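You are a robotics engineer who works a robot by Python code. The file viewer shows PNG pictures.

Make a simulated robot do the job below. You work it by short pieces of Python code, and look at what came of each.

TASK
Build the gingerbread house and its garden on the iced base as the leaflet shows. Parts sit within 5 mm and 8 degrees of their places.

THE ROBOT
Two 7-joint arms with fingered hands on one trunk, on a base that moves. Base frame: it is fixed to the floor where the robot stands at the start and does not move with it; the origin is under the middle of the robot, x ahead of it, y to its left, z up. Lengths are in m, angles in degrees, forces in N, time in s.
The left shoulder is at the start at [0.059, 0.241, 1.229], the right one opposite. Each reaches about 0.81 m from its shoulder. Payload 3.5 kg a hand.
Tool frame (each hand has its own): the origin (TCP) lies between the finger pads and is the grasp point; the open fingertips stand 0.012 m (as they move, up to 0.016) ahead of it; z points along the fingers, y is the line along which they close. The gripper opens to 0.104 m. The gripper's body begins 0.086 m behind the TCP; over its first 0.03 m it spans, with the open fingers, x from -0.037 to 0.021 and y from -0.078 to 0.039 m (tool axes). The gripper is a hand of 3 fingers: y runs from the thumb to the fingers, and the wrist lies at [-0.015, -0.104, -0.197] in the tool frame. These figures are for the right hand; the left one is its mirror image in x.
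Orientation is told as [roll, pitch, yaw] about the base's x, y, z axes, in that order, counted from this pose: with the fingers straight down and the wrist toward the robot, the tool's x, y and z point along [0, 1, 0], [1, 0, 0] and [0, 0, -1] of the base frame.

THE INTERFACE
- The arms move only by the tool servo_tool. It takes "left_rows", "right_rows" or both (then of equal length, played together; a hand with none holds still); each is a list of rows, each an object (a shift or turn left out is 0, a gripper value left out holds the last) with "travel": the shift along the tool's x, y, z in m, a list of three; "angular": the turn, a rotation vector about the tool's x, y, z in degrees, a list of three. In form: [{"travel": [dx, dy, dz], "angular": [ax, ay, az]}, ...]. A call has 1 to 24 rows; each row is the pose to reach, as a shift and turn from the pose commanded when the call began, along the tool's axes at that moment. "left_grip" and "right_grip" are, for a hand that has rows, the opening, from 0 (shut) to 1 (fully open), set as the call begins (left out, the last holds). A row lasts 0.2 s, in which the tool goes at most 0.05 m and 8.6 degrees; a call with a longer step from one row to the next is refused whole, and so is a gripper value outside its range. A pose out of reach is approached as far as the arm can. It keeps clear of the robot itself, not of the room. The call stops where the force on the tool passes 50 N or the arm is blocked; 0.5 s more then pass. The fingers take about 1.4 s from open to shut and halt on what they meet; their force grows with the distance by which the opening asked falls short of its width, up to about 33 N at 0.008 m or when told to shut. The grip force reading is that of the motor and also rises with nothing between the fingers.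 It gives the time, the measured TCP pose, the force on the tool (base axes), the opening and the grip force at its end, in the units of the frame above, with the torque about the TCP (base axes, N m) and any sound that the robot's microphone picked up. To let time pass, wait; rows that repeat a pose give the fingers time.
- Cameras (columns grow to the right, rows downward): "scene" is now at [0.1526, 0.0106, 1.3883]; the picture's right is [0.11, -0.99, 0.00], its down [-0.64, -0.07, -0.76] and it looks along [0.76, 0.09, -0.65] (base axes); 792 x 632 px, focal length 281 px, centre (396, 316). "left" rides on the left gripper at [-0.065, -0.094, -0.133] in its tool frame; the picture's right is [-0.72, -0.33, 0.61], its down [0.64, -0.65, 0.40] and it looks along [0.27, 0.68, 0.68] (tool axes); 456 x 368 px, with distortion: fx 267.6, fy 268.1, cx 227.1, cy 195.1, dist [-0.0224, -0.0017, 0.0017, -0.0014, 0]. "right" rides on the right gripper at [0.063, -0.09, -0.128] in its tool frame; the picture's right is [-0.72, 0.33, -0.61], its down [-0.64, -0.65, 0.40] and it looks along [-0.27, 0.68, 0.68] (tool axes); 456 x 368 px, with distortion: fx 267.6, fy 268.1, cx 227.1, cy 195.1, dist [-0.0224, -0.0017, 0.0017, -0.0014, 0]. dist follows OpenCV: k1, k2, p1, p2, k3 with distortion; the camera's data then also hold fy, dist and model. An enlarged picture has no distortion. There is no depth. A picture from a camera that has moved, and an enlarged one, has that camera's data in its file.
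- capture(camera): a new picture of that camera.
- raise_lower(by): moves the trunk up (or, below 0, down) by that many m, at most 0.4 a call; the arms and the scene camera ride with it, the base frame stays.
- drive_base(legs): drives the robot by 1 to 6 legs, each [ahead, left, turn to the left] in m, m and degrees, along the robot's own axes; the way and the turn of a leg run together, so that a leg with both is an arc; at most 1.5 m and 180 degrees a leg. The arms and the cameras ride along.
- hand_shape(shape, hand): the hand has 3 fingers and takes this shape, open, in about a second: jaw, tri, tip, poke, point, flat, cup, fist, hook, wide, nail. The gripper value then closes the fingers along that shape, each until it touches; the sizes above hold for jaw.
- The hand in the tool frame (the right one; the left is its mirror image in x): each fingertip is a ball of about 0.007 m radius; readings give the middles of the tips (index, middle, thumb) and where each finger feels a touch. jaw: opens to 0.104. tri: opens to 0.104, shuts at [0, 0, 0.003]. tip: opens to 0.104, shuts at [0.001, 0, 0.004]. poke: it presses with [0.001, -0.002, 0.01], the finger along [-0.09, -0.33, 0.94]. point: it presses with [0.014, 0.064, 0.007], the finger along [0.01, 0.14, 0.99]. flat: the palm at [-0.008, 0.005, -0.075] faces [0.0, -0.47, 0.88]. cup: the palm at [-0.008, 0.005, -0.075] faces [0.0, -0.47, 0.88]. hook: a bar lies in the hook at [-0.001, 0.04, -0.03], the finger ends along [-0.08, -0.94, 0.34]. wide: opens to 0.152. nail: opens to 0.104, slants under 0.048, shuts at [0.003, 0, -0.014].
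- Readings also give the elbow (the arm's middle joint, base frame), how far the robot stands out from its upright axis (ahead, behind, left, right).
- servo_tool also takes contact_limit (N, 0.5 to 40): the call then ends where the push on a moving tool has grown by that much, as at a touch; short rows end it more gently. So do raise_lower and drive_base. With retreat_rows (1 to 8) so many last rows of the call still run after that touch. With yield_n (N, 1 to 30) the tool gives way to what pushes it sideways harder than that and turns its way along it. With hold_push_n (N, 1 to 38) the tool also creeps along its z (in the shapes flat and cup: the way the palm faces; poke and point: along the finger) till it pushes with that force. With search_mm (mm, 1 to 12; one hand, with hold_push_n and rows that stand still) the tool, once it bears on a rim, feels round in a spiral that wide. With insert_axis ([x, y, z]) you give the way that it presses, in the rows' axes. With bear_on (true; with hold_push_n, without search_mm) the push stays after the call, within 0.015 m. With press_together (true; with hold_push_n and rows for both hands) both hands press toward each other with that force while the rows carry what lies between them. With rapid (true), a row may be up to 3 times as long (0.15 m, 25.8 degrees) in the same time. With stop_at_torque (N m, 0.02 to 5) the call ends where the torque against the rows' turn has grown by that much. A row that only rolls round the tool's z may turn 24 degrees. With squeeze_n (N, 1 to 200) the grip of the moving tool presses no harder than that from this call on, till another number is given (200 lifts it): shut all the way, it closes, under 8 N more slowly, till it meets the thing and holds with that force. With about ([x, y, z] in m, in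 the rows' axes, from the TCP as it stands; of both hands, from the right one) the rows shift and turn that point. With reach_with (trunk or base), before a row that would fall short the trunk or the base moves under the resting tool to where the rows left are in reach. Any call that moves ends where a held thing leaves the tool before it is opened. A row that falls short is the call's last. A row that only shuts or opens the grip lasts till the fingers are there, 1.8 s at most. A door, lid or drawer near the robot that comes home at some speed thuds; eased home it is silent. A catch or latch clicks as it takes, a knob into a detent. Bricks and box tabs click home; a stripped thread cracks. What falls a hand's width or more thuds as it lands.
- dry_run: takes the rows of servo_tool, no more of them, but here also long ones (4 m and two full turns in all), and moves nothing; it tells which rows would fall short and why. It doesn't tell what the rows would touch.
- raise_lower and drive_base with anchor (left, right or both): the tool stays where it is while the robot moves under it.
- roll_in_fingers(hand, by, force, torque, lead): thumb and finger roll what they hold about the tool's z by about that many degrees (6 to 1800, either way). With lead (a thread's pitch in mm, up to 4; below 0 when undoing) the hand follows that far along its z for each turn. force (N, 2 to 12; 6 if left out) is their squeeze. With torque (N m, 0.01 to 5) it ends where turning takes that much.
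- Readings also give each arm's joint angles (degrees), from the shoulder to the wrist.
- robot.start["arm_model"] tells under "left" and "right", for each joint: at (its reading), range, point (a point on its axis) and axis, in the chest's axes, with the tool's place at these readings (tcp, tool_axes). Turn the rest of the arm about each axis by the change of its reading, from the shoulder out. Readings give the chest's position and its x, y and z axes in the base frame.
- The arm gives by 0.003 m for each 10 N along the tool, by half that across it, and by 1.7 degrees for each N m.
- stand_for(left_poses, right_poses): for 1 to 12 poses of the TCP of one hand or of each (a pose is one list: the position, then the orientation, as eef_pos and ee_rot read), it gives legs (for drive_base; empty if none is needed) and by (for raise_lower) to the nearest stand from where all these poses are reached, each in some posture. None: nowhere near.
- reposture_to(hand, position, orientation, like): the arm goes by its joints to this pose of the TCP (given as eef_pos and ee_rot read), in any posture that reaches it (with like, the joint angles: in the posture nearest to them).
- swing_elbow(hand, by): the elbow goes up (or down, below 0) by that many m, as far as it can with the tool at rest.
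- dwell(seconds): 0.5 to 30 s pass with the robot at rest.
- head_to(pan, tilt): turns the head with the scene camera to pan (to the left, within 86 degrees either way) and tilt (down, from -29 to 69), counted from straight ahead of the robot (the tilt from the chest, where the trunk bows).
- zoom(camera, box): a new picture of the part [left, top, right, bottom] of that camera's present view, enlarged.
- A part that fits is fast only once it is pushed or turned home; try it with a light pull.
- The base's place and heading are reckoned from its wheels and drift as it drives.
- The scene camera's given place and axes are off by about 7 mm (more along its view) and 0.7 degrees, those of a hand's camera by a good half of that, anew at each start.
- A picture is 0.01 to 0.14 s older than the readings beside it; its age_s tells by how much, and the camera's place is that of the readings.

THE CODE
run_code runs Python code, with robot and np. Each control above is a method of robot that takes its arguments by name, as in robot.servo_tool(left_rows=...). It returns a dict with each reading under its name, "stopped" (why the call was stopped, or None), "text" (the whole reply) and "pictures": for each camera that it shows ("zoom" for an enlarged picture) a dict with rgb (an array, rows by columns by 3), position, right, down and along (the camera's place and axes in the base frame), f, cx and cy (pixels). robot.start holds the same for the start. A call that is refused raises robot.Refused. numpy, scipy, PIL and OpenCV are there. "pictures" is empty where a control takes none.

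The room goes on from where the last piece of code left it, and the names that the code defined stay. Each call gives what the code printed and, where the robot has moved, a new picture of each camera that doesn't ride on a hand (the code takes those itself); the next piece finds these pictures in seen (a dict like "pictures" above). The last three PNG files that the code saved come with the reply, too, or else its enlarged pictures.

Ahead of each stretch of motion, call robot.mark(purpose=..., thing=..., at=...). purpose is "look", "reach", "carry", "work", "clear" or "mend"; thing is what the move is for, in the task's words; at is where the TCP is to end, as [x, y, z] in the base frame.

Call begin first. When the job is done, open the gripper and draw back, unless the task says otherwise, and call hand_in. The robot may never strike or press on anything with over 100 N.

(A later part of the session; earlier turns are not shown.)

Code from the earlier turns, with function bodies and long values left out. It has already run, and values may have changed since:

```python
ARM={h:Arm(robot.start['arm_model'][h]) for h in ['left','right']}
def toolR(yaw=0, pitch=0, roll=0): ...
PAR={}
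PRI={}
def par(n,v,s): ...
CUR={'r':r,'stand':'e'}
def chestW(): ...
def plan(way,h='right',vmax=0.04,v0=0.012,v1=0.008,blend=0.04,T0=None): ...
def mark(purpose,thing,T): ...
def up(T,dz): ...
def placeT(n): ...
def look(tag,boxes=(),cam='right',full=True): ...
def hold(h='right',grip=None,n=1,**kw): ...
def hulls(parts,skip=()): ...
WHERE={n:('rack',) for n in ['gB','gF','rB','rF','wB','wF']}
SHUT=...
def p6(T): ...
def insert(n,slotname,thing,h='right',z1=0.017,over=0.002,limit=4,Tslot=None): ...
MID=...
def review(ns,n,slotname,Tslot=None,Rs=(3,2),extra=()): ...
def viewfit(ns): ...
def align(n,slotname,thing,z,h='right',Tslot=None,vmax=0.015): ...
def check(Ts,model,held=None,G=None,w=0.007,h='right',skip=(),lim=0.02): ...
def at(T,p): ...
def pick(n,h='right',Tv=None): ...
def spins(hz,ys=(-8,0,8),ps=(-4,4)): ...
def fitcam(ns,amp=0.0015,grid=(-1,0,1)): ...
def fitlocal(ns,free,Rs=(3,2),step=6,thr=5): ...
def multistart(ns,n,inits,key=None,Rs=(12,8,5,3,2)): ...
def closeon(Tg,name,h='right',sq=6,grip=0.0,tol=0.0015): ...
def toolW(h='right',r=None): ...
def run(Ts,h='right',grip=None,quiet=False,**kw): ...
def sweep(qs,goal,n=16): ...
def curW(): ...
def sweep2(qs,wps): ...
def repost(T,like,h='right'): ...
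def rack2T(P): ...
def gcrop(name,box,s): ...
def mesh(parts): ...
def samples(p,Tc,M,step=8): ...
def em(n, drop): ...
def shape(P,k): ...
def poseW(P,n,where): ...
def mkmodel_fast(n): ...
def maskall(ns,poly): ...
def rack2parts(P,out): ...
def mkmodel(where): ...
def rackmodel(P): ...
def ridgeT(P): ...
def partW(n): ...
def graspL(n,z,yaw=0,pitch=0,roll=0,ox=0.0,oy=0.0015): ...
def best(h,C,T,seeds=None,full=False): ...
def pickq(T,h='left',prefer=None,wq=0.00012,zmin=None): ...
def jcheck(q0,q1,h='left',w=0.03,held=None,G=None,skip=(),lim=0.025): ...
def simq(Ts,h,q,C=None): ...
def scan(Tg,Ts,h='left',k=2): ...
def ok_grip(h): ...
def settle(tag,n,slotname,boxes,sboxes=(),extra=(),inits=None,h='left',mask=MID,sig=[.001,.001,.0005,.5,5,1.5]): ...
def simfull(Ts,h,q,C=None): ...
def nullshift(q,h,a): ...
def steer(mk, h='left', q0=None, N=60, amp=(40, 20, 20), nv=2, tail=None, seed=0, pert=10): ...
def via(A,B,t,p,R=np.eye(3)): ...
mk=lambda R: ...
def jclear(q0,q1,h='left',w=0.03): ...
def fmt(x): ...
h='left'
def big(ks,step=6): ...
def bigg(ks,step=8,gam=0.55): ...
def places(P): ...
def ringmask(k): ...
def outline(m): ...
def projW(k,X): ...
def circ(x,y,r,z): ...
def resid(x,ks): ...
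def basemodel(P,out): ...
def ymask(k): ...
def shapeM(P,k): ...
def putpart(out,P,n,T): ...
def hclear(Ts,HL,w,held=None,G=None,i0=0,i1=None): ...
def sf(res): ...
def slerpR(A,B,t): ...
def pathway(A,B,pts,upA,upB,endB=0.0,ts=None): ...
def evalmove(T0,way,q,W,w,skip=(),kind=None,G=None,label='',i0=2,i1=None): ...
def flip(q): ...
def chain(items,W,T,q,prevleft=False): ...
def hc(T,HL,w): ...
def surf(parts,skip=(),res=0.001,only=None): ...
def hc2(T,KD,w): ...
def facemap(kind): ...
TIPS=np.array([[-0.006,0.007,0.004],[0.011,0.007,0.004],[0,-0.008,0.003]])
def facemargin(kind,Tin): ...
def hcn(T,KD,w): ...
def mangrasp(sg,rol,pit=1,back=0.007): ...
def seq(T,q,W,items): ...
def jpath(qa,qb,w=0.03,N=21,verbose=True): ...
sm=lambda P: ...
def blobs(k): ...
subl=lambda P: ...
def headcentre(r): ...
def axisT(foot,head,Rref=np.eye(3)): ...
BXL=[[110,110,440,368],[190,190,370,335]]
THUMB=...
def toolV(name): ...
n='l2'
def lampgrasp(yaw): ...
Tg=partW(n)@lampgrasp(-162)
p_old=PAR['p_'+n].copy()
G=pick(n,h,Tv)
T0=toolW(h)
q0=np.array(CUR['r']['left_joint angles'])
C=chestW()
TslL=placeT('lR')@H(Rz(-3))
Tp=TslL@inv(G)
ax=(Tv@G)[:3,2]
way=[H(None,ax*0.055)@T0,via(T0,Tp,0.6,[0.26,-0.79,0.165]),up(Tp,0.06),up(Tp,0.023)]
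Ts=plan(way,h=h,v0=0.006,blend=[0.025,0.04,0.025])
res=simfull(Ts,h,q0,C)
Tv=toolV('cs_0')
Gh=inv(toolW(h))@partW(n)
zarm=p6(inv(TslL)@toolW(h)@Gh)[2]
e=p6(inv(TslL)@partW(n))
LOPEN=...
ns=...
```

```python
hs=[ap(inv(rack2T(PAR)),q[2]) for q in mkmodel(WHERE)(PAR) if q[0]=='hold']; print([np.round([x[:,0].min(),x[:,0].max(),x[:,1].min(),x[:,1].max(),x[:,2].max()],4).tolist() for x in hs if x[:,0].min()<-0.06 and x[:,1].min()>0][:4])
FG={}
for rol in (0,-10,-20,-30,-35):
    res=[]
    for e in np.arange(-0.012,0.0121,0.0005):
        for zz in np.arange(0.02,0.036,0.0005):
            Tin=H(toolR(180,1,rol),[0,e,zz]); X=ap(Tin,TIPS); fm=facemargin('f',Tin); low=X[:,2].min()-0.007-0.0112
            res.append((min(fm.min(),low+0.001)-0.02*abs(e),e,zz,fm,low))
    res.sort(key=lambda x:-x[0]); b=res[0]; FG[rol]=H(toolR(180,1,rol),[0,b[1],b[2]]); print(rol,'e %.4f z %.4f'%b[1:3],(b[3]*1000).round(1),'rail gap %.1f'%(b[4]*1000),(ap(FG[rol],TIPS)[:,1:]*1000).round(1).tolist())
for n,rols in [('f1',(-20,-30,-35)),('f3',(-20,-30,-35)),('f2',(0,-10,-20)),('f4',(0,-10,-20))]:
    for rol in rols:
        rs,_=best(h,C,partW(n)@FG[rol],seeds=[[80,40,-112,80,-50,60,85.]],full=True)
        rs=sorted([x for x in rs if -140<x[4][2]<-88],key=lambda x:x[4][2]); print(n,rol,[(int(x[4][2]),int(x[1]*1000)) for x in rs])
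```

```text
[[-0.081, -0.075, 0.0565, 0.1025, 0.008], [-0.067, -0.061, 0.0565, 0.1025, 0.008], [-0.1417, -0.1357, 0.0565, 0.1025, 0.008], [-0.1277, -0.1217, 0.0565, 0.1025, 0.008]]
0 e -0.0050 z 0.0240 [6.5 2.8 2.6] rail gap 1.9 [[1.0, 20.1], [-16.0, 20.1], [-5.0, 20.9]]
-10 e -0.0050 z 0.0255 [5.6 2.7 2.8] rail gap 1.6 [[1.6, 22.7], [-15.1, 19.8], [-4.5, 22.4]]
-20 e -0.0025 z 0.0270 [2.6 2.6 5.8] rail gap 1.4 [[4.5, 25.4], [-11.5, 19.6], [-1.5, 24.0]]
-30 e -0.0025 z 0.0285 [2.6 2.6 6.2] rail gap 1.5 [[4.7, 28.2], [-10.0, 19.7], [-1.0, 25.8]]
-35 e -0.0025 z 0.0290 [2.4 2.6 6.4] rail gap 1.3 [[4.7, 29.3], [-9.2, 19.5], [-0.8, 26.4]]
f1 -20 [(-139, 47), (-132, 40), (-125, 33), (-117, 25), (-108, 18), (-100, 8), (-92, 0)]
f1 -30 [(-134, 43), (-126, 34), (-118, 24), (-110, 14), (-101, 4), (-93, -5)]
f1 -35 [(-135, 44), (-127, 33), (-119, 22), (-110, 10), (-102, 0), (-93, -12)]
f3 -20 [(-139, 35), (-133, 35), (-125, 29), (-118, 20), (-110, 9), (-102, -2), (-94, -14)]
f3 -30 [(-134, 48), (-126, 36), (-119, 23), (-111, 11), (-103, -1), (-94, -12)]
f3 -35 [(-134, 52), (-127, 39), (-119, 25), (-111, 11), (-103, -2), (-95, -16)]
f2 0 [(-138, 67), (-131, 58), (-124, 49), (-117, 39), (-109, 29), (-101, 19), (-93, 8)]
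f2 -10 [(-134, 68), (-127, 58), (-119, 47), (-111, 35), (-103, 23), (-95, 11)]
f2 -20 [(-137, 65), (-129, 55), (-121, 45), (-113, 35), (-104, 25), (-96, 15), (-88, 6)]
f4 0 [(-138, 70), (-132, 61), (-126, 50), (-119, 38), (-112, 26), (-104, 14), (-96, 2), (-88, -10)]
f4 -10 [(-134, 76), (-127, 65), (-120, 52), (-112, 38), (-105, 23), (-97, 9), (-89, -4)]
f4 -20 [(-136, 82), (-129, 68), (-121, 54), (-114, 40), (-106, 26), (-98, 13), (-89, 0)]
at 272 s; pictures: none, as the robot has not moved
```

```python
print([l for l in CUR['r']['text'].split('\n') if l.startswith(('trunk','stands','chest'))])
print(CUR['r']['left_joint angles'])
for nm,D in [('now',[0,0,0]),('up.05',[0,0,0.05]),('up.09',[0,0,0.09]),('right.06',[0,-0.06,0]),('right.06 up.05',[0,-0.06,0.05])]:
    C2=H(None,D)@C; print(nm)
    for lab,T in [('f1',partW('f1')@FG[-20]),('f3',partW('f3')@FG[-20]),('f2',partW('f2')@FG[-10]),('f4',partW('f4')@FG[-10]),('fL2',placeT('fL2')@FG[-10]),('fL1',placeT('fL1')@FG[-10]),('fR1',placeT('fR1')@FG[-20])]:
        rs,dd=best(h,C2,T,seeds=[[80,40,-112,80,-50,60,85.],[85,90,-125,70,-55,80,25.]],full=True)
        if rs is None: print('  ',lab,'unreach',dd); continue
        rs=sorted([x for x in rs if -140<x[4][2]<-88],key=lambda x:x[4][2]); print('  ',lab,'%.3f'%dd,[(int(x[4][2]),int(x[1]*1000)) for x in rs])
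```

```text
['trunk travel left (down, up): [-0.419, 0.335]', 'stands out: [0.522, 0.24, 0.687, 0.552]', 'chest position: [0.6591, -0.596, 1.3266]', 'chest axes: [[0.9952, -0.0826, -0.0516], [0.0827, 0.9966, 0.0], [0.0514, -0.0043, 0.9987]]']
[69.2, 68.9, -97.3, 50.3, -48.4, 88.7, 43.4]
now
   f1 0.495 [(-139, 47), (-132, 40), (-125, 33), (-117, 25), (-108, 18), (-100, 8), (-92, 0)]
   f3 0.466 [(-139, 35), (-133, 35), (-125, 29), (-118, 20), (-110, 9), (-102, -2), (-94, -14)]
   f2 0.533 [(-134, 68), (-127, 58), (-119, 47), (-111, 35), (-103, 23), (-95, 11)]
   f4 0.507 [(-134, 76), (-127, 65), (-120, 52), (-112, 38), (-105, 23), (-97, 9), (-89, -4)]
   fL2 0.498 [(-137, 85), (-129, 86), (-121, 86), (-113, 87), (-104, 87), (-96, 87), (-88, 87)]
   fL1 0.489 [(-133, 91), (-124, 90), (-115, 88), (-106, 87), (-98, 86), (-89, 85)]
   fR1 0.504 [(-131, 93), (-122, 89), (-112, 84), (-103, 79), (-94, 73)]
up.05
   f1 0.522 [(-139, 52), (-132, 45), (-124, 38), (-116, 31), (-108, 23), (-100, 15), (-91, 6)]
   f3 0.495 [(-139, 35), (-133, 35), (-125, 35), (-118, 29), (-110, 20), (-102, 10), (-94, 0)]
   f2 0.558 [(-134, 74), (-126, 67), (-118, 59), (-110, 50), (-102, 41), (-94, 32)]
   f4 0.532 [(-134, 85), (-127, 76), (-120, 66), (-112, 54), (-104, 42), (-96, 31), (-88, 20)]
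   fL2 0.524 [(-139, 100), (-130, 98), (-121, 96), (-111, 95), (-102, 93), (-93, 92)]
   fL1 0.515 [(-133, 102), (-123, 99), (-114, 97), (-105, 95), (-96, 93)]
   fR1 0.530 [(-138, 99), (-129, 97), (-120, 93), (-111, 89), (-102, 84), (-93, 79)]
up.09
   f1 0.546 [(-139, 54), (-131, 48), (-124, 42), (-116, 35), (-107, 29), (-99, 22), (-91, 15)]
   f3 0.520 [(-139, 35), (-132, 35), (-125, 35), (-117, 35), (-110, 29), (-102, 22), (-93, 14)]
   f2 unreach 0.579895188221113
   f4 0.555 [(-134, 92), (-127, 84), (-119, 77), (-111, 69), (-103, 61), (-95, 53)]
   fL2 0.547 [(-135, 99), (-126, 97), (-116, 95), (-107, 93), (-98, 91), (-88, 89)]
   fL1 0.538 [(-139, 104), (-130, 102), (-121, 100), (-112, 97), (-102, 95), (-93, 92)]
   fR1 0.554 [(-136, 92), (-127, 91), (-119, 88), (-110, 85), (-100, 80), (-91, 76)]
right.06
   f1 0.456 [(-135, 53), (-128, 45), (-120, 37), (-112, 30), (-103, 22), (-94, 14)]
   f3 0.424 [(-136, 35), (-129, 35), (-122, 30), (-114, 20), (-106, 9), (-97, -1), (-89, -12)]
   f2 0.490 [(-136, 89), (-129, 79), (-122, 68), (-114, 55), (-106, 42), (-97, 29), (-89, 15)]
   f4 0.461 [(-136, 93), (-130, 81), (-123, 69), (-116, 55), (-108, 39), (-100, 24), (-92, 8)]
   fL2 0.513 [(-136, 83), (-129, 85), (-121, 86), (-113, 86), (-104, 87), (-96, 88), (-88, 88)]
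   fL1 0.495 [(-136, 86), (-128, 87), (-120, 87), (-111, 87), (-103, 87), (-94, 88)]
   fR1 0.494 [(-133, 94), (-124, 90), (-115, 86), (-106, 83), (-97, 79)]
right.06 up.05
   f1 0.485 [(-135, 57), (-127, 52), (-119, 44), (-111, 36), (-103, 28), (-94, 20)]
   f3 0.456 [(-136, 35), (-129, 35), (-122, 35), (-114, 30), (-106, 20), (-97, 10), (-89, -1)]
   f2 0.516 [(-136, 97), (-129, 88), (-121, 78), (-113, 67), (-105, 55), (-97, 42), (-89, 29)]
   f4 0.489 [(-136, 101), (-130, 92), (-123, 80), (-116, 68), (-108, 54), (-100, 40), (-92, 25)]
   fL2 0.538 [(-138, 96), (-128, 94), (-119, 93), (-110, 92), (-101, 91), (-92, 89)]
   fL1 0.521 [(-138, 101), (-128, 99), (-119, 97), (-110, 96), (-101, 94), (-92, 92)]
   fR1 0.521 [(-132, 99), (-123, 97), (-114, 94), (-105, 90), (-95, 86)]
at 272 s; pictures: none, as the robot has not moved
```

```python
T0=toolW(h); q0=np.array(CUR['r']['left_joint angles']); C=chestW(); HL=hulls(mkmodel(WHERE)(PAR))
n='f3'; Tg=partW(n)@FG[-25] if -25 in FG else None
FG[-25]=H(toolR(180,1,-25),[0,-0.0025,0.0278]); print((facemargin('f',FG[-25])*1000).round(1),(ap(FG[-25],TIPS)[:,1:]*1000).round(1).tolist())
Tg=partW(n)@FG[-25]; Tb=up(Tg,0.06)
Ta=via(T0,Tb,0.4,[0.28,-0.75,0.145]); Ts=plan([up(T0,0.045),Ta],h=h,v0=0.01,v1=0.02,blend=0.02); res=simfull(Ts,h,q0,C); qa=res[0]; print(sf(res),hclear(Ts,HL,0.037))
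rs,_=best(h,C,Tb,seeds=[[80,40,-112,80,-50,60,85.]],full=True); qb=min(rs,key=lambda x:abs(x[4][2]+135))[4]; print(qb.round())
print(jpath(qa,qb))
def fchain(items,W,T,q,first=True,drift=3):
    W=dict(W)
    def dr(T,q):
        q2,ok=ARM[h].ik(inv(C)@T,q+np.array([-drift*0.6,0,drift*1.5,0,0,0,0]),it=30,marg=0.5); return q2
    for i,(n,sl,Tin) in enumerate(items):
        Tg=partW(n)@Tin
        if i==0 and first: way=[Tg]
        else: way=[up(T,0.045)]+([via(T,Tg,0.2,[0.262,-0.62,0.115])] if T[1,3]>-0.56 else [])+[via(T,Tg,0.5,[0.25,-0.79,0.12]),up(Tg,0.055),Tg]
        q,Ts=evalmove(T,way,dr(T,q),W,0.022,skip=[n],label='reach '+n)
        G=inv(Tg)@partW(n); Tp=placeT(sl)@inv(G)
        way=[up(Tg,0.06),at(Tg,[0.25,-0.79,0.125])]+([at(Tp,[0.255,-0.62,0.125])] if Tp[1,3]>-0.56 else [])+[up(Tp,0.06),Tp]
        q,Ts=evalmove(Tg,way,dr(Tg,q),W,0.022,skip=[n],kind='f',G=G,label='  carry '+n+sl,i1=4)
        W[n]=('base',sl); T=Tp
    return W,T,q
_=fchain([('f3','fR1',FG[-25]),('f1','fR2',FG[-25]),('f4','fL2',FG[-20]),('f2','fL1',FG[-10])],WHERE,Tb,qb)
```

```text
[2.6 2.6 6. ] [[4.6, 26.8], [-10.8, 19.6], [-1.2, 24.9]]
q[80, 52, -98, 53, -55, 95, 66] cl100 mg20 st6 s6 90 hand 9 l2@0
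[  94.   31. -133.   90.  -37.   64.   92.]
0.0 [ 0.28  -0.75   0.145] leaf 0.100 parts 9.000 wall 0.169 zmin 0.132
0.1 [ 0.256 -0.769  0.139] leaf 0.098 parts 9.000 wall 0.192 zmin 0.127
0.2 [ 0.229 -0.785  0.134] leaf 0.097 parts 9.000 wall 0.217 zmin 0.121
0.3 [ 0.202 -0.797  0.129] leaf 0.098 parts 9.000 wall 0.242 zmin 0.116
0.4 [ 0.175 -0.806  0.124] leaf 0.095 parts 9.000 wall 0.268 zmin 0.111
0.5 [ 0.147 -0.81   0.12 ] leaf 0.087 parts 0.063 wall 0.295 zmin 0.107
0.6 [ 0.12  -0.81   0.116] leaf 0.074 parts 0.050 wall 0.321 zmin 0.103
0.7 [ 0.093 -0.807  0.112] leaf 0.065 parts 0.045 wall 0.346 zmin 0.099
0.8 [ 0.068 -0.8    0.109] leaf 0.059 parts 0.043 wall 0.371 zmin 0.095
0.9 [ 0.045 -0.789  0.107] leaf 0.055 parts 0.036 wall 0.395 zmin 0.092
1.0 [ 0.025 -0.776  0.104] leaf 0.052 parts 0.038 wall 0.417 zmin 0.090
[0.0521 0.0357 0.1694 0.0896]
reach f3 4 q[84, 28, -131, 80, -40, 63, 88] cl42 mg16 st3 s6 63 hand 8 hold@3
  carry f3fR1 16 q[84, 62, -138, 69, -50, 80, 53] cl49 mg9 st16 s6 64 hand 5 sfR1@15 part 29 f1@3
reach f1 14 q[81, 31, -127, 69, -41, 73, 82] cl36 mg12 st19 s6 73 hand 7 f3@0
  carry f1fR2 13 q[79, 52, -129, 59, -48, 85, 56] cl44 mg13 st17 s6 74 hand 5 sfR2@12 part 47 f2@2
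reach f4 14 q[77, 18, -119, 58, -42, 73, 85] cl49 mg13 st12 s6 73 hand 7 f1@0
  carry f4fL2 21 q[85, 87, -141, 74, -61, 76, 35] cl55 mg6 st11 s6 74 hand 5 sfL2@20 part 27 f2@3
reach f2 19 q[78, 26, -117, 58, -43, 70, 74] cl44 mg12 st8 s6 70 hand 7 f4@0
  carry f2fL1 18 q[83, 85, -133, 77, -56, 75, 34] cl52 mg14 st8 s6 71 hand -4 k@17 part 28 f3@13
at 272 s; pictures: none, as the robot has not moved
```

```python
KD=surf(mkmodel(WHERE)(PAR),only=['rB','rF','k','gB','wB','wF','l1','l2','u1','u2','b1','b2','m1','m2'],res=0.0015)
FG[10]=H(toolR(180,1,10),[0,0.0045,0.0245])
for sl in ('fR1','fR2','fL1','fL2'):
    print(sl,[(rol,[hc2(up(placeT(sl)@FG[rol],dz),KD,w) for dz,w in ((0,0.005),(0,0.017),(0.02,0.017))]) for rol in ((-20,-25) if sl[1]=='R' else (10,0,-10,-20))])
```

```text
fR1 [(-20, [' 11m1:47', '  9m1:47', ' 16m1:45']), (-25, [' 12m1:47', ' 10m1:47', ' 16m1:45'])]
fR2 [(-20, [' 34l2:47', ' 32l2:47', ' 36l2:47']), (-25, [' 36l2:47', ' 34l2:47', ' 37l2:47'])]
fL1 [(10, [' 10m2:47', '  8m2:47', ' 15m2:45']), (0, [' 10m2:47', '  8m2:47', ' 15m2:46']), (-10, [' -2k:61', ' -2k:61', ' 14k:61']), (-20, [' -6k:61', ' -6k:61', '  8k:61'])]
fL2 [(10, [' 33l1:49', ' 31l1:47', ' 34l1:47']), (0, [' 31l1:49', ' 29l1:47', ' 33l1:47']), (-10, [' 32l1:49', ' 30l1:47', ' 34l1:47']), (-20, [' 21rB:61', ' 21rB:61', ' 34k:61'])]
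at 272 s; pictures: none, as the robot has not moved
```

```python
Tc=Tg@H(None,[0,0.001,0])
Ts=plan([up(T0,0.045),Ta],h=h,v0=0.01,v1=0.02,blend=0.02)
mark('reach','fence',Tg); r=run(Ts,h)
qa=np.array(r['left_joint angles']); m_=jpath(qa,qb,w=0.037,verbose=False); print(m_); assert m_[0]>0.04 and m_[1]>0.025
r=repost(Tb,qb,h)
Ts=plan([Tc],h=h,vmax=0.025); q=np.array(CUR['r']['left_joint angles']); res=simfull(Ts,h,q,chestW()); print(sf(res),hclear(Ts,hulls(mkmodel(WHERE)(PAR)),0.024))
assert res[1]>0.025 and np.abs(p6(inv(Tb)@toolW(h))[:3]).max()<4
r=run(Ts,h,grip=0.22)
BXF=[[110,110,440,368],[170,180,350,325]]
ns=look('cv',BXF,cam='left',full=False); maskall(ns,MID); ns+=look('cvs',[[425,360,545,455]],cam='scene',full=False)
fitcam(ns); print('tool vs target',p6(inv(Tg)@toolV('cv_0'))); viewfit(ns)
```

```text
t 273.5 stop: None | pos [ 0.2804 -0.7501  0.1466] eul [ -10.1   -0.4 -172.1] F [-0.5 -0.1 -0.4] M [-0.02 -0.04  0.03] w 0.0366 gf 0.1 | q [  83.   53. -102.   54.  -53.   95.   66.] elbow [ 0.232 -0.574  0.43 ] leaf 0.106
    left joints allow a turn about the tool's z of: [260.0, -80.0]
[0.0521 0.0366 0.1696 0.0897]
t 275.2 stop: None | pos [ 0.0242 -0.7757  0.1041] eul [-25.   -1.1 178.7] F [-0.   0.2  0.5] M [0.01 0.02 0.02] w 0.0366 gf 0.1 | q [  94.   32. -131.   90.  -38.   64.   93.] elbow [ 0.197 -0.674  0.458] leaf 0.052
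q[85, 28, -131, 81, -39, 62, 88] cl43 mg16 st3 s6 62 hand 8 f3@2
t 276.5 stop: None | pos [ 0.0231 -0.7757  0.0443] eul [-25.   -1.1 178.7] F [ 0.5 -0.5  0.3] M [0.04 0.   0.01] w 0.0222 gf 0.1 | q [  82.   30. -126.   81.  -44.   65.   91.] elbow [ 0.186 -0.677  0.403] leaf 0.032
    left joints allow a turn about the tool's z of: [280.0, -50.0]
j_cv_left [112, 112, 63, 49] [ 0.5  1.5 -0.2] [-0.07  0.11  0.06]
j_cvs_scene [254] [ 0.3  0.2 -0.2] [ 0.01  0.03 -0.04]
tool vs target [ 0.55  0.29  1.1  -0.09  0.03  0.19]
at 277 s; pictures: scene, o.png
```

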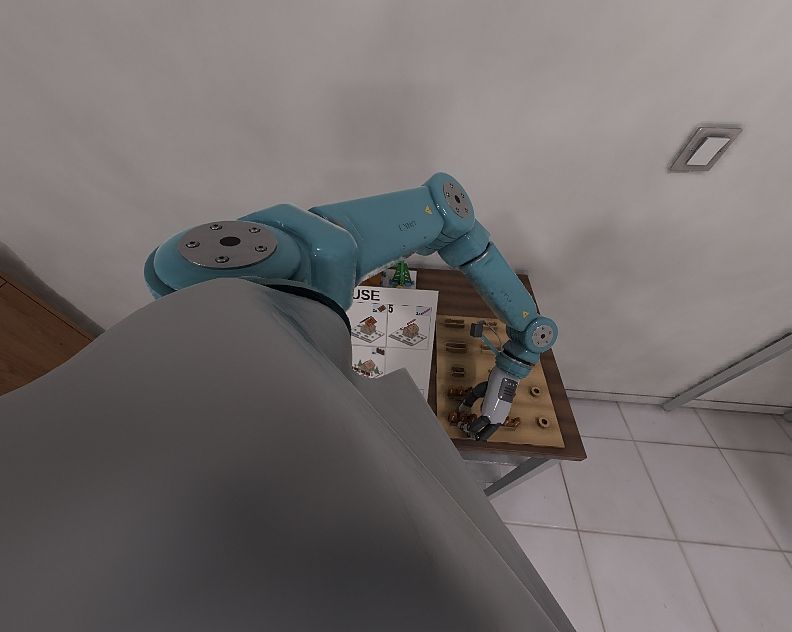

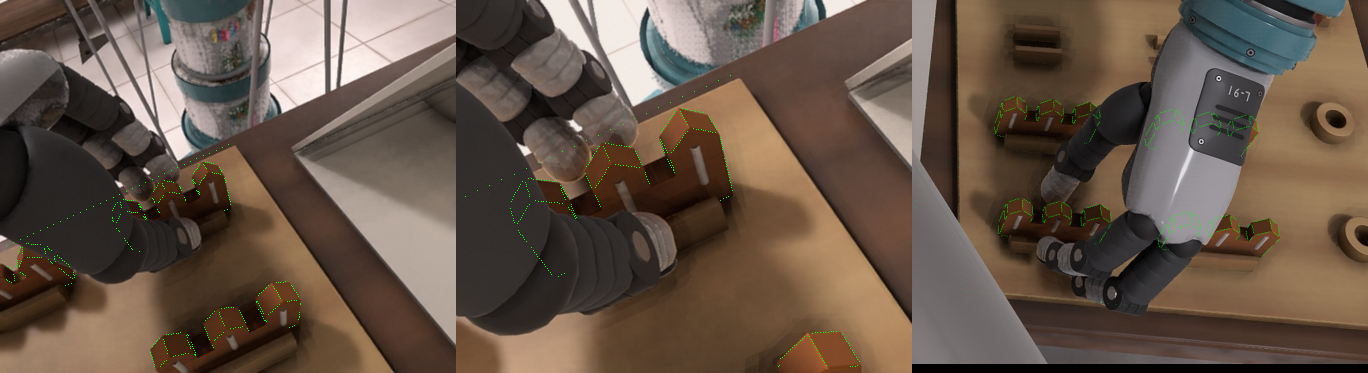

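```python
OFF=H(None,[-0.001,-0.0008,-0.0003])
def fpick(n,Tg,tag,tag2):
    mark('reach','fence',Tg)
    closeon(Tg@OFF,tag+'_0',h=h,sq=6,tol=0.0006)
    ns=look(tag2,BXF,cam='left',full=False); maskall(ns,SHUT); fitcam(ns); Tv=toolV(tag2+'_0'); print('tool vs target',p6(inv(Tg@OFF)@Tv)); viewfit(ns)
    G=pick(n,h,Tv); print('grip',ok_grip(h)); return G
def fcarry(n,G,sl):
    T0=toolW(h); q0=np.array(CUR['r']['left_joint angles']); Tp=placeT(sl)@inv(G)
    way=[up(T0,0.065),at(T0,[0.25,-0.79,0.125])]+([at(Tp,[0.253,-0.60,0.125])] if Tp[1,3]>-0.56 else [])+[H(None,[-0.002,0,0.065])@Tp,up(Tp,0.02)]
    Ts=plan(way,h=h,v0=0.007,blend=[0.03,0.05]+[0.04]*(len(way)-4)+[0.03]); res=simfull(Ts,h,q0,chestW()); print(len(Ts),sf(res))
    check(Ts,mkmodel(WHERE),held=shape(PAR,'f'),G=G,h=h,skip=[n],lim=0.025); return Ts,Tp,res
G=fpick(n,Tg,'cv','cw'); Ts,Tp,res=fcarry(n,G,'fR1')
```

```text
t 278.3 stop: None | pos [ 0.0245 -0.7757  0.0463] eul [-25.   -1.1 178.6] F [-0.  -0.8  1.8] M [0.   0.03 0.02] w 0.0002 gf 6.1 | q [  82.   30. -126.   81.  -44.   65.   92.] elbow [ 0.187 -0.676  0.405] leaf 0.034
    left_touch: [[-0.0063, 0.0009, 0.0048], [0.0105, 0.002, 0.0032], [-0.0022, -0.0046, 0.002]] | left joints allow a turn about the tool's z of: [280.0, -50.0]
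[[-0.006, 0.0065, 0.0043], [0.0113, 0.0082, 0.0043], [0.0005, -0.0106, 0.0024]]
j_cw_left [95, 94, 94, 92] [0.4 0.  0.3] [0.   0.03 0.04]
tool vs target [ 0.49  0.31 -0.62 -0.09  0.03  0.08]
grip True
16 q[88, 66, -135, 73, -54, 83, 56] cl42 mg12 st14 s6 65
near: 0 h19hold p5hold | 14 h23m1 p22sfR1 | 15 h16m1 p9sfR1
at 278 s; pictures: scene, o.png
```

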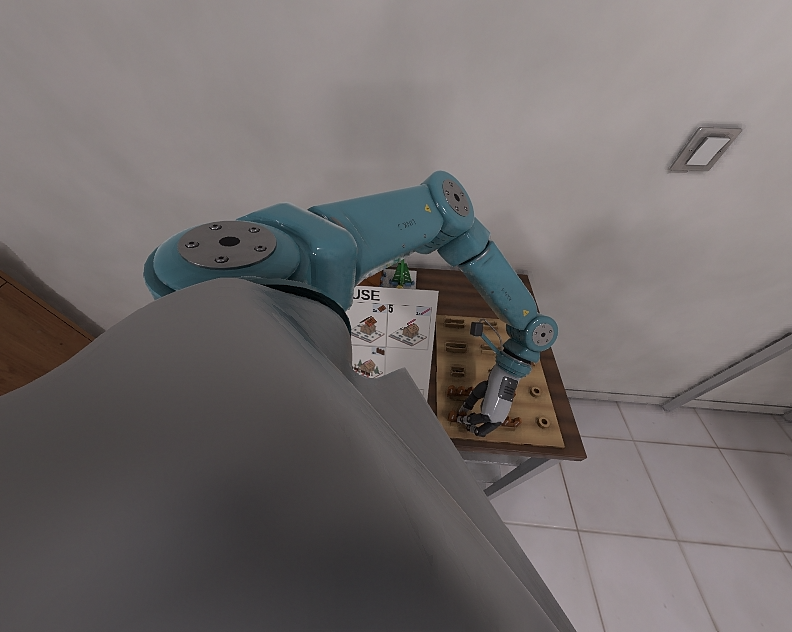

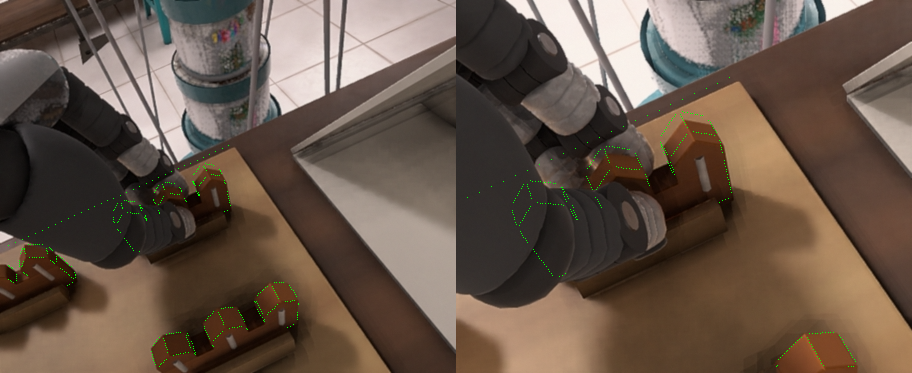

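```python
def fmeasure(tag,n,sl,inits=None,Rs=(8,5,3,2)):
    ns=look(tag,BXF+[[195,215,315,312]],cam=h,full=False); maskall(ns,SHUT); fitcam(ns[:2]); maskall(ns,FMASK); h0=PAR['h_'+n].copy()
    multistart(ns,n,[h0+x for x in (inits if inits is not None else [np.zeros(6)])],Rs=Rs); review(ns,n,sl)
    Tv=toolV(tag+'_0'); print('tips on fence',(ap(inv(partW(n))@Tv@inv(OFF),CUR['r']['left_fingertips'])*1000).round(1).tolist())
    bigg([ns[0],ns[2]],gam=0.75,step=6); return ns
FMASK=[[(186,268),(196,262),(212,258),(224,258),(245,250),(285,235),(270,222),(262,232),(240,228),(215,230),(205,215),(240,178),(298,124),(380,140),(470,155),(470,380),(385,372),(362,325),(328,268),(300,268),(255,292),(225,284),(190,280)]]
FMASK=SHUT
assert res[1]>0.03
mark('carry','fence',Tp); r=run(Ts,h)
WHERE[n]=('hand',toolW(h)@G); PRI['h_'+n][1][:]=[.005,.004,.003,4,10,8]; print(ok_grip(h),r['left_fingertips'])
ns=fmeasure('cx',n,'fR1',[np.zeros(6)]+spins(0.024,ys=(-6,0,6),ps=(-6,0,6)))
```

```text
t 281.9 stop: None | pos [ 0.2525 -0.55    0.0683] eul [-25.   -1.1 178.8] F [0.5 0.2 0.1] M [-0.02 -0.03  0.02] w 0.0 gf 5.1 | q [  83.   68. -126.   74.  -58.   86.   58.] elbow [ 0.235 -0.488  0.432] leaf 0.097
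    left_touch: [[-0.0048, 0.0012, 0.0046], [0.0118, 0.0028, 0.0039], [0.0004, -0.0064, 0.0047]] | left joints allow a turn about the tool's z of: [250.0, -100.0]
True [[-0.0064, 0.0054, 0.005], [0.0117, 0.0099, 0.0044], [0.0005, -0.0106, 0.0024]]
j_cx_left [698, 697, 694, 682] [-0.1 -0.  -0.1] [ 0.19  0.04 -0.08]
starts [144, 144, 86, 86, 86]
{'cx_0': '777:0.41', 'cx_1': '436:0.44', 'cx_2': '333:0.43'}
h_f3 [ 0.8 -0.2 -1.2] [-0.1  1.9 -7. ]; 
part in slot frame [ 0.24  0.42 18.13 -0.03  1.87 -6.96]
tips on fence [[-8.3, 4.0, 27.6], [-10.6, -13.1, 20.5], [8.5, -1.4, 27.3]]
at 282 s; pictures: scene, o.png
```

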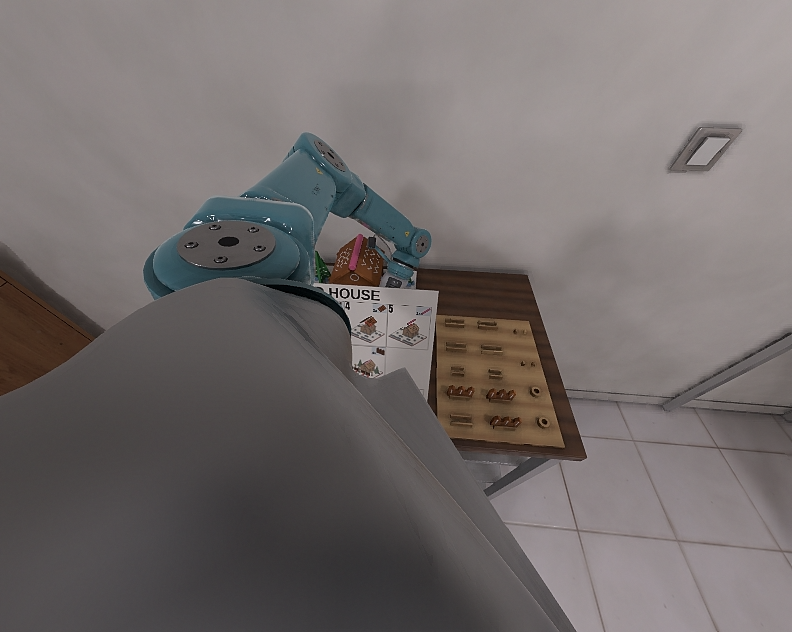

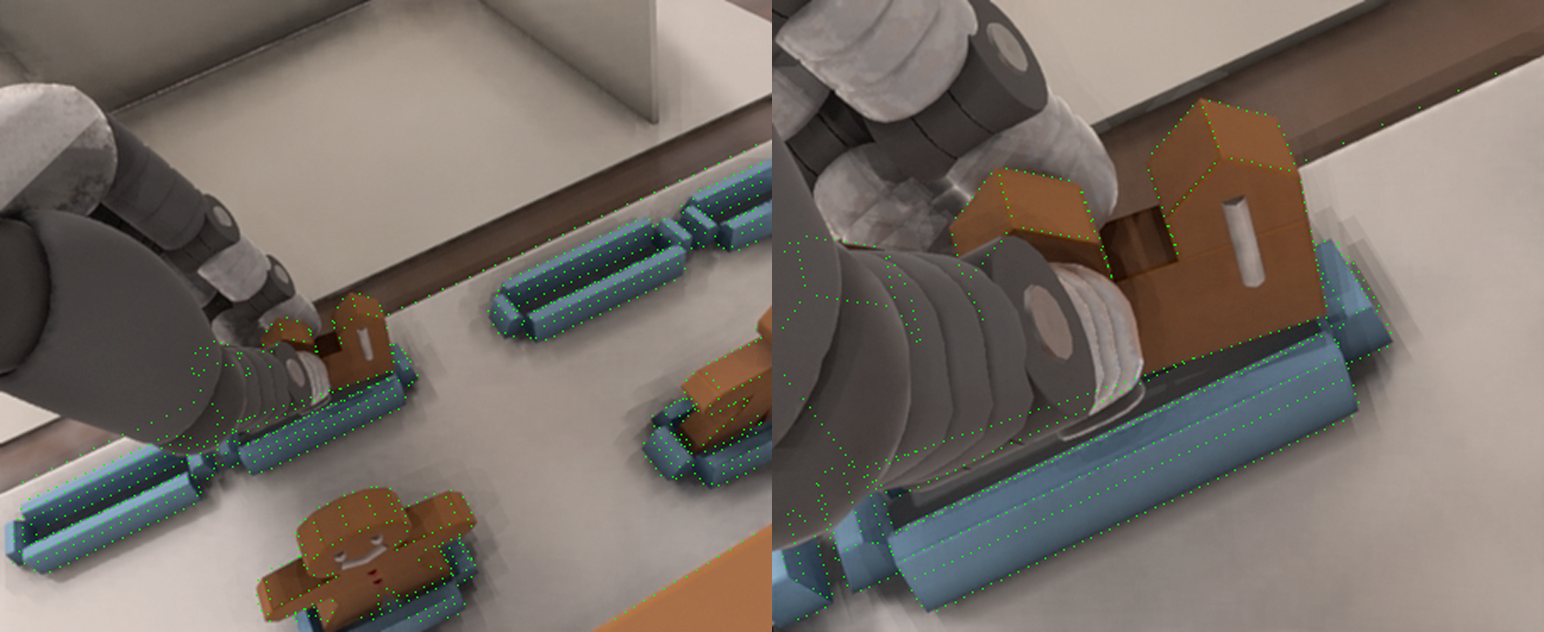

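```python
Gv=inv(toolV('cx_0')@inv(OFF))@partW(n); print('hand clearance at the end',hc2(placeT('fR1')@inv(Gv),KD,0.005),hc2(placeT('fR1')@inv(Gv),KD,0.017))
r=align(n,'fR1','fence',0.0148,h=h)
ns=fmeasure('cy',n,'fR1',Rs=(5,3,2))
```

```text
hand clearance at the end  12m1:47  11m1:47
sim rows 4 ok True leaf 0.098 self 0.176 margin 21 q [  82.   69. -126.   73.  -55.   83.   62.] elbow [ 0.234 -0.48   0.432]
t 283.0 stop: None | pos [ 0.2516 -0.5498  0.0648] eul [ -25.     0.8 -174.2] F [0.4 0.5 0.3] M [ 0.    0.   -0.02] w 0.0017 gf 5.9 | q [  82.   70. -126.   73.  -56.   83.   62.] elbow [ 0.234 -0.479  0.432] leaf 0.098
    left_touch: [[-0.0048, -0.0007, 0.0042], [0.0123, 0.002, 0.0037], [-0.0008, -0.0054, 0.0033]] | left joints allow a turn about the tool's z of: [260.0, -90.0]
j_cy_left [546, 546, 545, 542] [ 0.1  0.4 -0.4] [-0.    0.05 -0.03]
starts [145]
{'cy_0': '676:0.48', 'cy_1': '296:0.50', 'cy_2': '265:0.44'}
h_f3 [ 2.1 -0.  -1.2] [-0.6 -0.3 -6.2]; 
part in slot frame [ 1.25  1.11 14.73 -0.37 -2.23  0.76]
tips on fence [[-8.0, 3.9, 28.3], [-8.8, -12.4, 21.2], [9.8, -0.8, 27.1]]
at 283 s; pictures: scene, o.png
```

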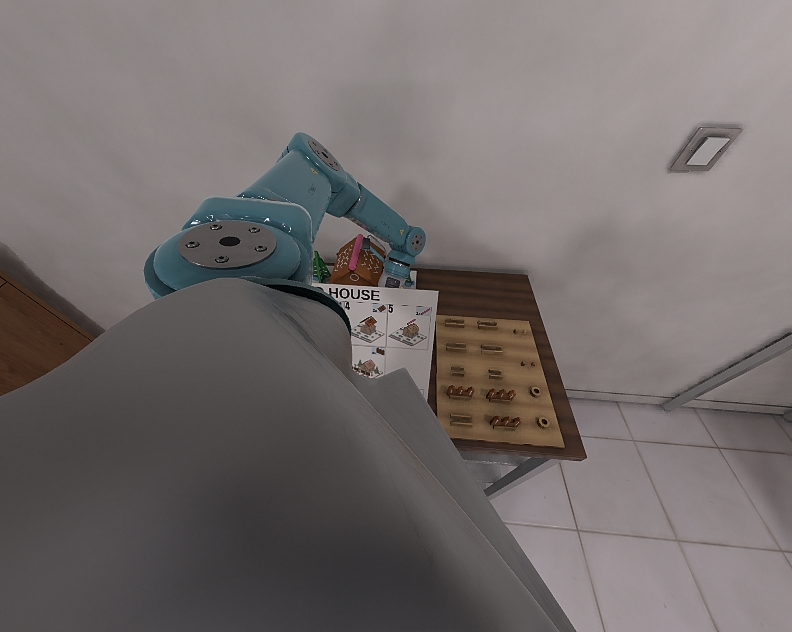

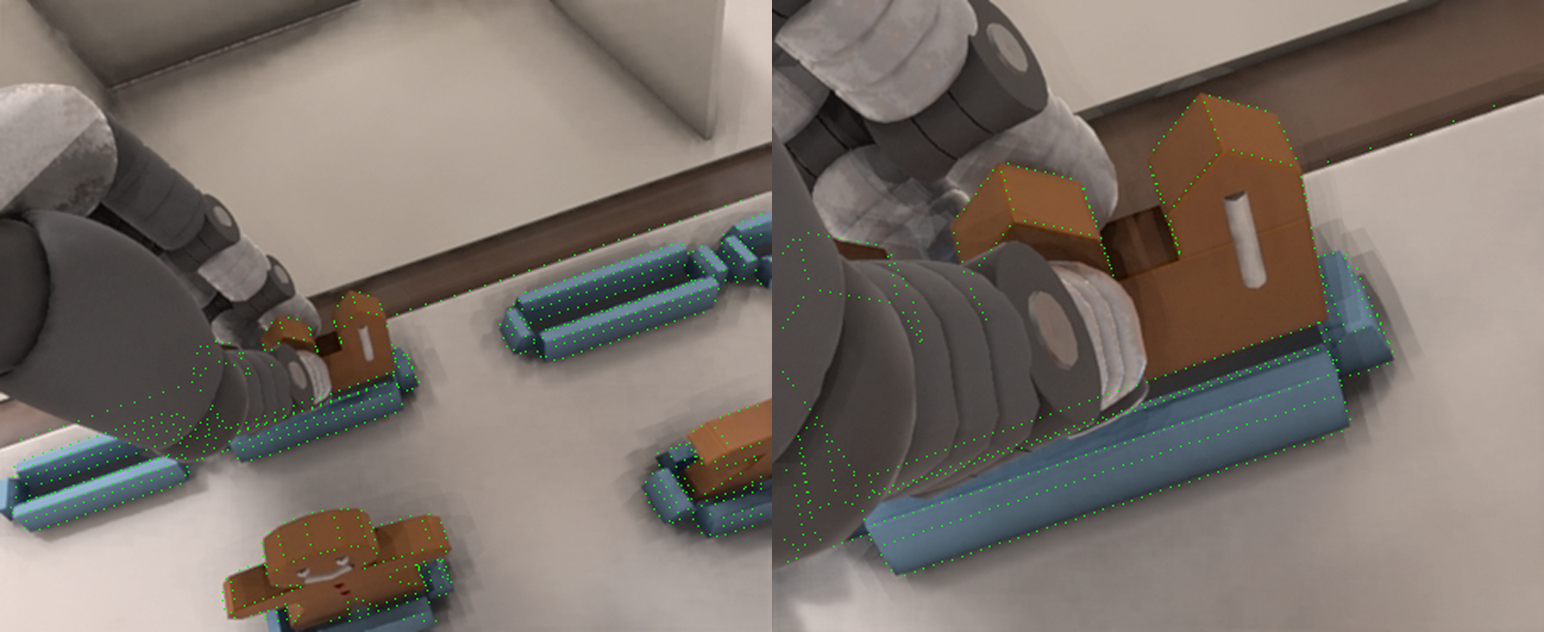

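```python
def finsert(n,sl,tag,tag2):
    Gh=inv(toolW(h))@partW(n)
    r=insert(n,sl,'fence',h=h,z1=0.0125,over=0.001,limit=3)
    zarm=p6(inv(placeT(sl))@toolW(h)@Gh)[2]; print('foot height',zarm)
    PRI['h_'+n]=(PAR['h_'+n].copy(),np.array([.002,.002,.002,4,6,6]))
    ns=fmeasure(tag,n,sl,Rs=(5,3,2)); e=p6(inv(placeT(sl))@partW(n))
    if zarm<1.5 and e[2]<2.5 and np.abs(e[3:]).max()<4:
        mark('clear','fence',toolW(h)); r=hold(h,grip=0.18)
        ns=settle(tag2,n,sl,BXF+[[195,215,315,312]],(),h=h,mask=MID); bigg([ns[0],ns[2]],gam=0.75,step=6); return True
    return False
finsert(n,'fR1','cz','da')
```

```text
sim rows 6 ok True leaf 0.090 self 0.172 margin 21 q [  78.   66. -126.   67.  -52.   84.   58.] elbow [ 0.233 -0.498  0.418]
t 284.6 stop: None | pos [ 0.2512 -0.5508  0.0499] eul [ -25.7   -1.3 -174.9] F [-0.7  0.3  0.7] M [ 0.   -0.02 -0.02] w 0.0017 gf 6.0 | q [  78.   66. -125.   68.  -52.   84.   58.] elbow [ 0.233 -0.496  0.419] leaf 0.090
    left_touch: [[-0.0054, 0.0006, 0.0041], [0.0119, 0.0025, 0.0043], [-0.0017, -0.006, 0.0024]] | left joints allow a turn about the tool's z of: [250.0, -90.0]
by arm: part in slot frame [-0.2   0.29 -0.25  0.03 -0.09  0.08]
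foot height -0.25
j_cz_left [530, 526, 526, 524] [ 0.1 -0.1 -0.3] [ 0.11  0.15 -0.04]
starts [93]
{'cz_0': '643:0.38', 'cz_1': '254:0.41', 'cz_2': '208:0.38'}
h_f3 [ 1.8 -0.3 -0.8] [-0.1  0.9 -6.1]; 
part in slot frame [-0.37 -0.04  0.2   0.46  1.12  0.18]
tips on fence [[-8.3, 3.9, 27.6], [-8.9, -12.5, 20.6], [8.6, -0.8, 26.3]]
t 285.8 stop: None | pos [ 0.2512 -0.5508  0.0499] eul [ -25.7   -1.3 -174.9] F [ 0.6 -0.1 -0.2] M [0.02 0.03 0.01] w 0.0167 gf 0.0 | q [  78.   66. -125.   68.  -53.   84.   58.] elbow [ 0.233 -0.495  0.419] leaf 0.090
    left joints allow a turn about the tool's z of: [250.0, -90.0]
[[-0.0069, 0.0168, 0.0043], [0.0113, 0.0175, 0.0043], [0.0001, -0.0181, 0.0032]]
j_da_left [494, 491, 481, 475] [ 0.1  0.1 -0.1] [ 0.17  0.2  -0.03]
starts [87, 87, 87]
{'da_0': '596:0.37', 'da_1': '184:0.51', 'da_2': '119:0.44'}
q_f3 [-0.1 -0.1  0.1] [ 0.4 -2.  -0.4];
at 286 s; pictures: scene, o.png
```

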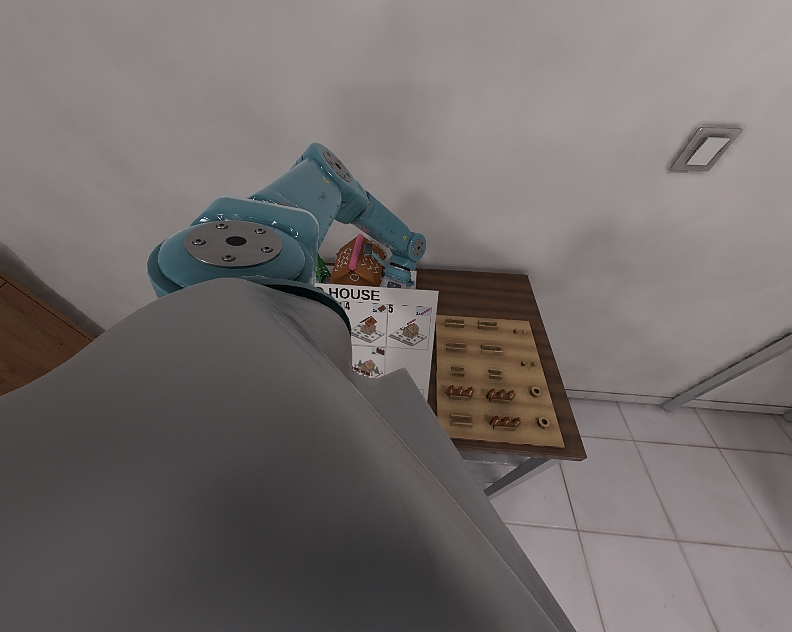

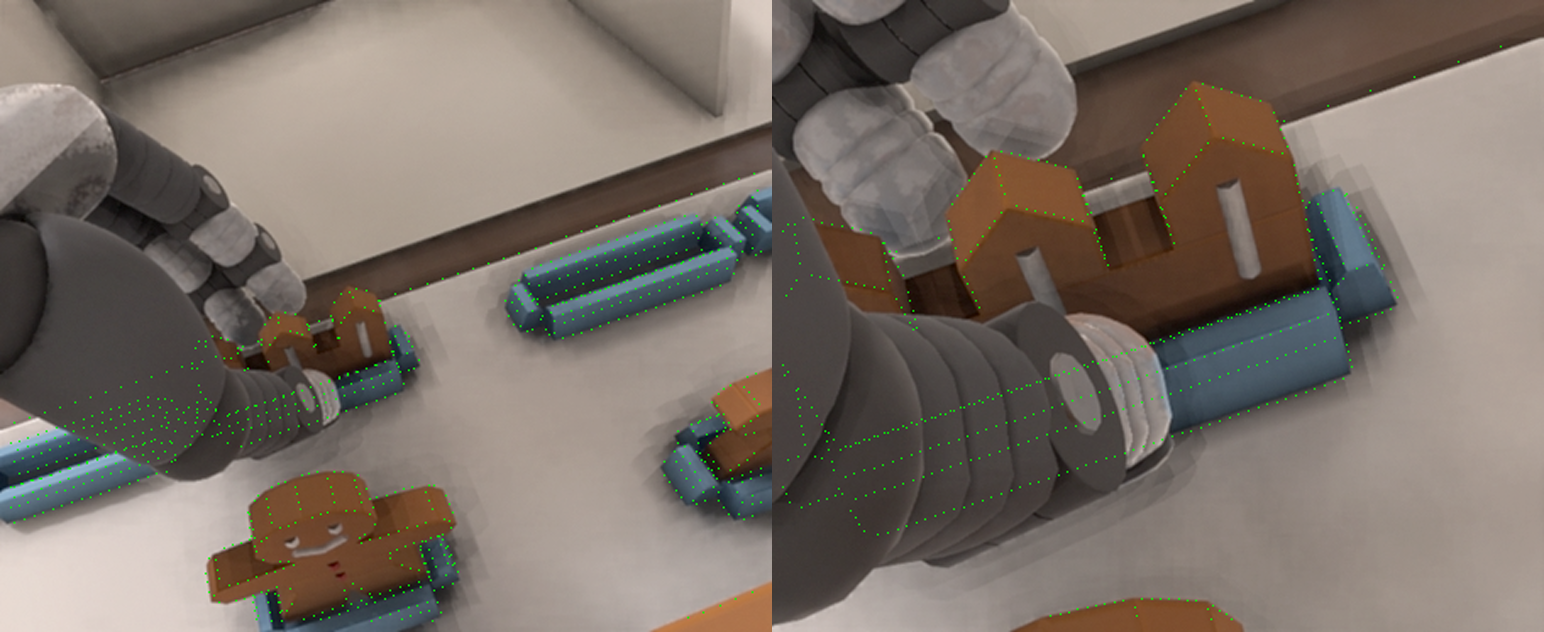

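```python
def freach(n,Tin,tag,q3=-135,sbox=[425,340,545,435]):
    global HL,C
    T0=toolW(h); q0=np.array(CUR['r']['left_joint angles']); C=chestW(); HL=hulls(mkmodel(WHERE)(PAR))
    Tg=partW(n)@Tin; Tc=Tg@H(None,[-0.001,0.0005,-0.001]); Tb=up(Tc,0.05)
    Ta=via(T0,Tb,0.5,[0.245,-0.765,0.115])
    way=[up(T0,0.05)]+([via(T0,Tb,0.2,[0.252,-0.60,0.12])] if T0[1,3]>-0.5 else [])+[Ta]
    Ts=plan(way,h=h,v0=0.009,v1=0.02,blend=[0.022]+[0.04]*(len(way)-2)); res=simfull(Ts,h,q0,C); print(sf(res),hclear(Ts,HL,0.02),[hc2(T,KD,0.02) for T in Ts])
    rs,_=best(h,C,Tb,seeds=[[80,40,-112,80,-50,60,85.]],full=True); qb=min(rs,key=lambda x:abs(x[4][2]-q3))[4]
    m_=jpath(res[0],qb,w=0.02,verbose=False); print(qb.round(),m_); assert m_[0]>0.035 and m_[1]>0.018 and res[1]>0.04
    mark('reach','fence',Tg); r=run(Ts,h)
    m_=jpath(np.array(r['left_joint angles']),qb,w=0.02,verbose=False); assert m_[0]>0.035 and m_[1]>0.018
    r=repost(Tb,qb,h)
    Ts=plan([Tc],h=h,vmax=0.022); res=simfull(Ts,h,np.array(r['left_joint angles']),chestW()); print(sf(res),hclear(Ts,HL,0.02))
    assert res[1]>0.025 and np.abs(p6(inv(Tb)@toolW(h))[:3]).max()<4
    r=run(Ts,h)
    ns=look(tag,BXF,cam='left',full=False); maskall(ns,MID); ns+=look(tag+'s',[sbox],cam='scene',full=False)
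    fitcam(ns); print('tool vs target',p6(inv(Tg@OFF)@toolV(tag+'_0'))); viewfit(ns); return Tg
n='f1'; Tg=freach(n,FG[-25],'db')
```

```text
q[81, 33, -118, 34, -45, 102, 63] cl69 mg13 st11 s6 85 hand 6 f3@0 [' 13m1:46', ' 24m1:41', ' 38m1:36', ' 50l2:43', ' 64l2:37', ' 84leaf', ' 98leaf', '113leaf']
[  93.   34. -133.   80.  -36.   72.   84.] [0.0547 0.0242 0.1959 0.0801]
t 287.9 stop: None | pos [ 0.2444 -0.7657  0.1168] eul [ -25.3   -1.3 -178.1] F [-0.3 -0.9 -0.3] M [0.03 0.02 0.01] w 0.0176 gf 0.2 | q [  80.   33. -115.   34.  -47.  104.   64.] elbow [ 0.193 -0.664  0.402] leaf 0.067
    left joints allow a turn about the tool's z of: [10.0, -80.0]
t 289.7 stop: None | pos [ 0.0849 -0.7773  0.0961] eul [-24.9  -1.  178.7] F [ 0.2  0.8 -0.7] M [ 0.01  0.03 -0.01] w 0.0176 gf 0.0 | q [  91.   34. -131.   79.  -38.   72.   85.] elbow [ 0.201 -0.663  0.449] leaf 0.054
q[83, 30, -131, 70, -38, 71, 80] cl41 mg16 st4 s6 71 hand 6 f1@1
t 290.7 stop: None | pos [ 0.0843 -0.7756  0.0463] eul [-25.   -1.1 178.7] F [-0.2  0.4  0. ] M [-0.02  0.01  0.01] w 0.0176 gf 0.1 | q [  80.   32. -124.   70.  -44.   73.   83.] elbow [ 0.192 -0.665  0.402] leaf 0.033
    left joints allow a turn about the tool's z of: [280.0, -60.0]
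j_db_left [79, 79, 76, 76] [ 0.9 -0.3 -0.9] [ 0.01  0.14 -0.05]
j_dbs_scene [267] [ 0.2  0.1 -0.3] [ 0.01  0.04 -0.03]
tool vs target [-0.7  -0.4  -0.32 -0.05 -0.07  0.06]
at 291 s; pictures: scene, o.png
```

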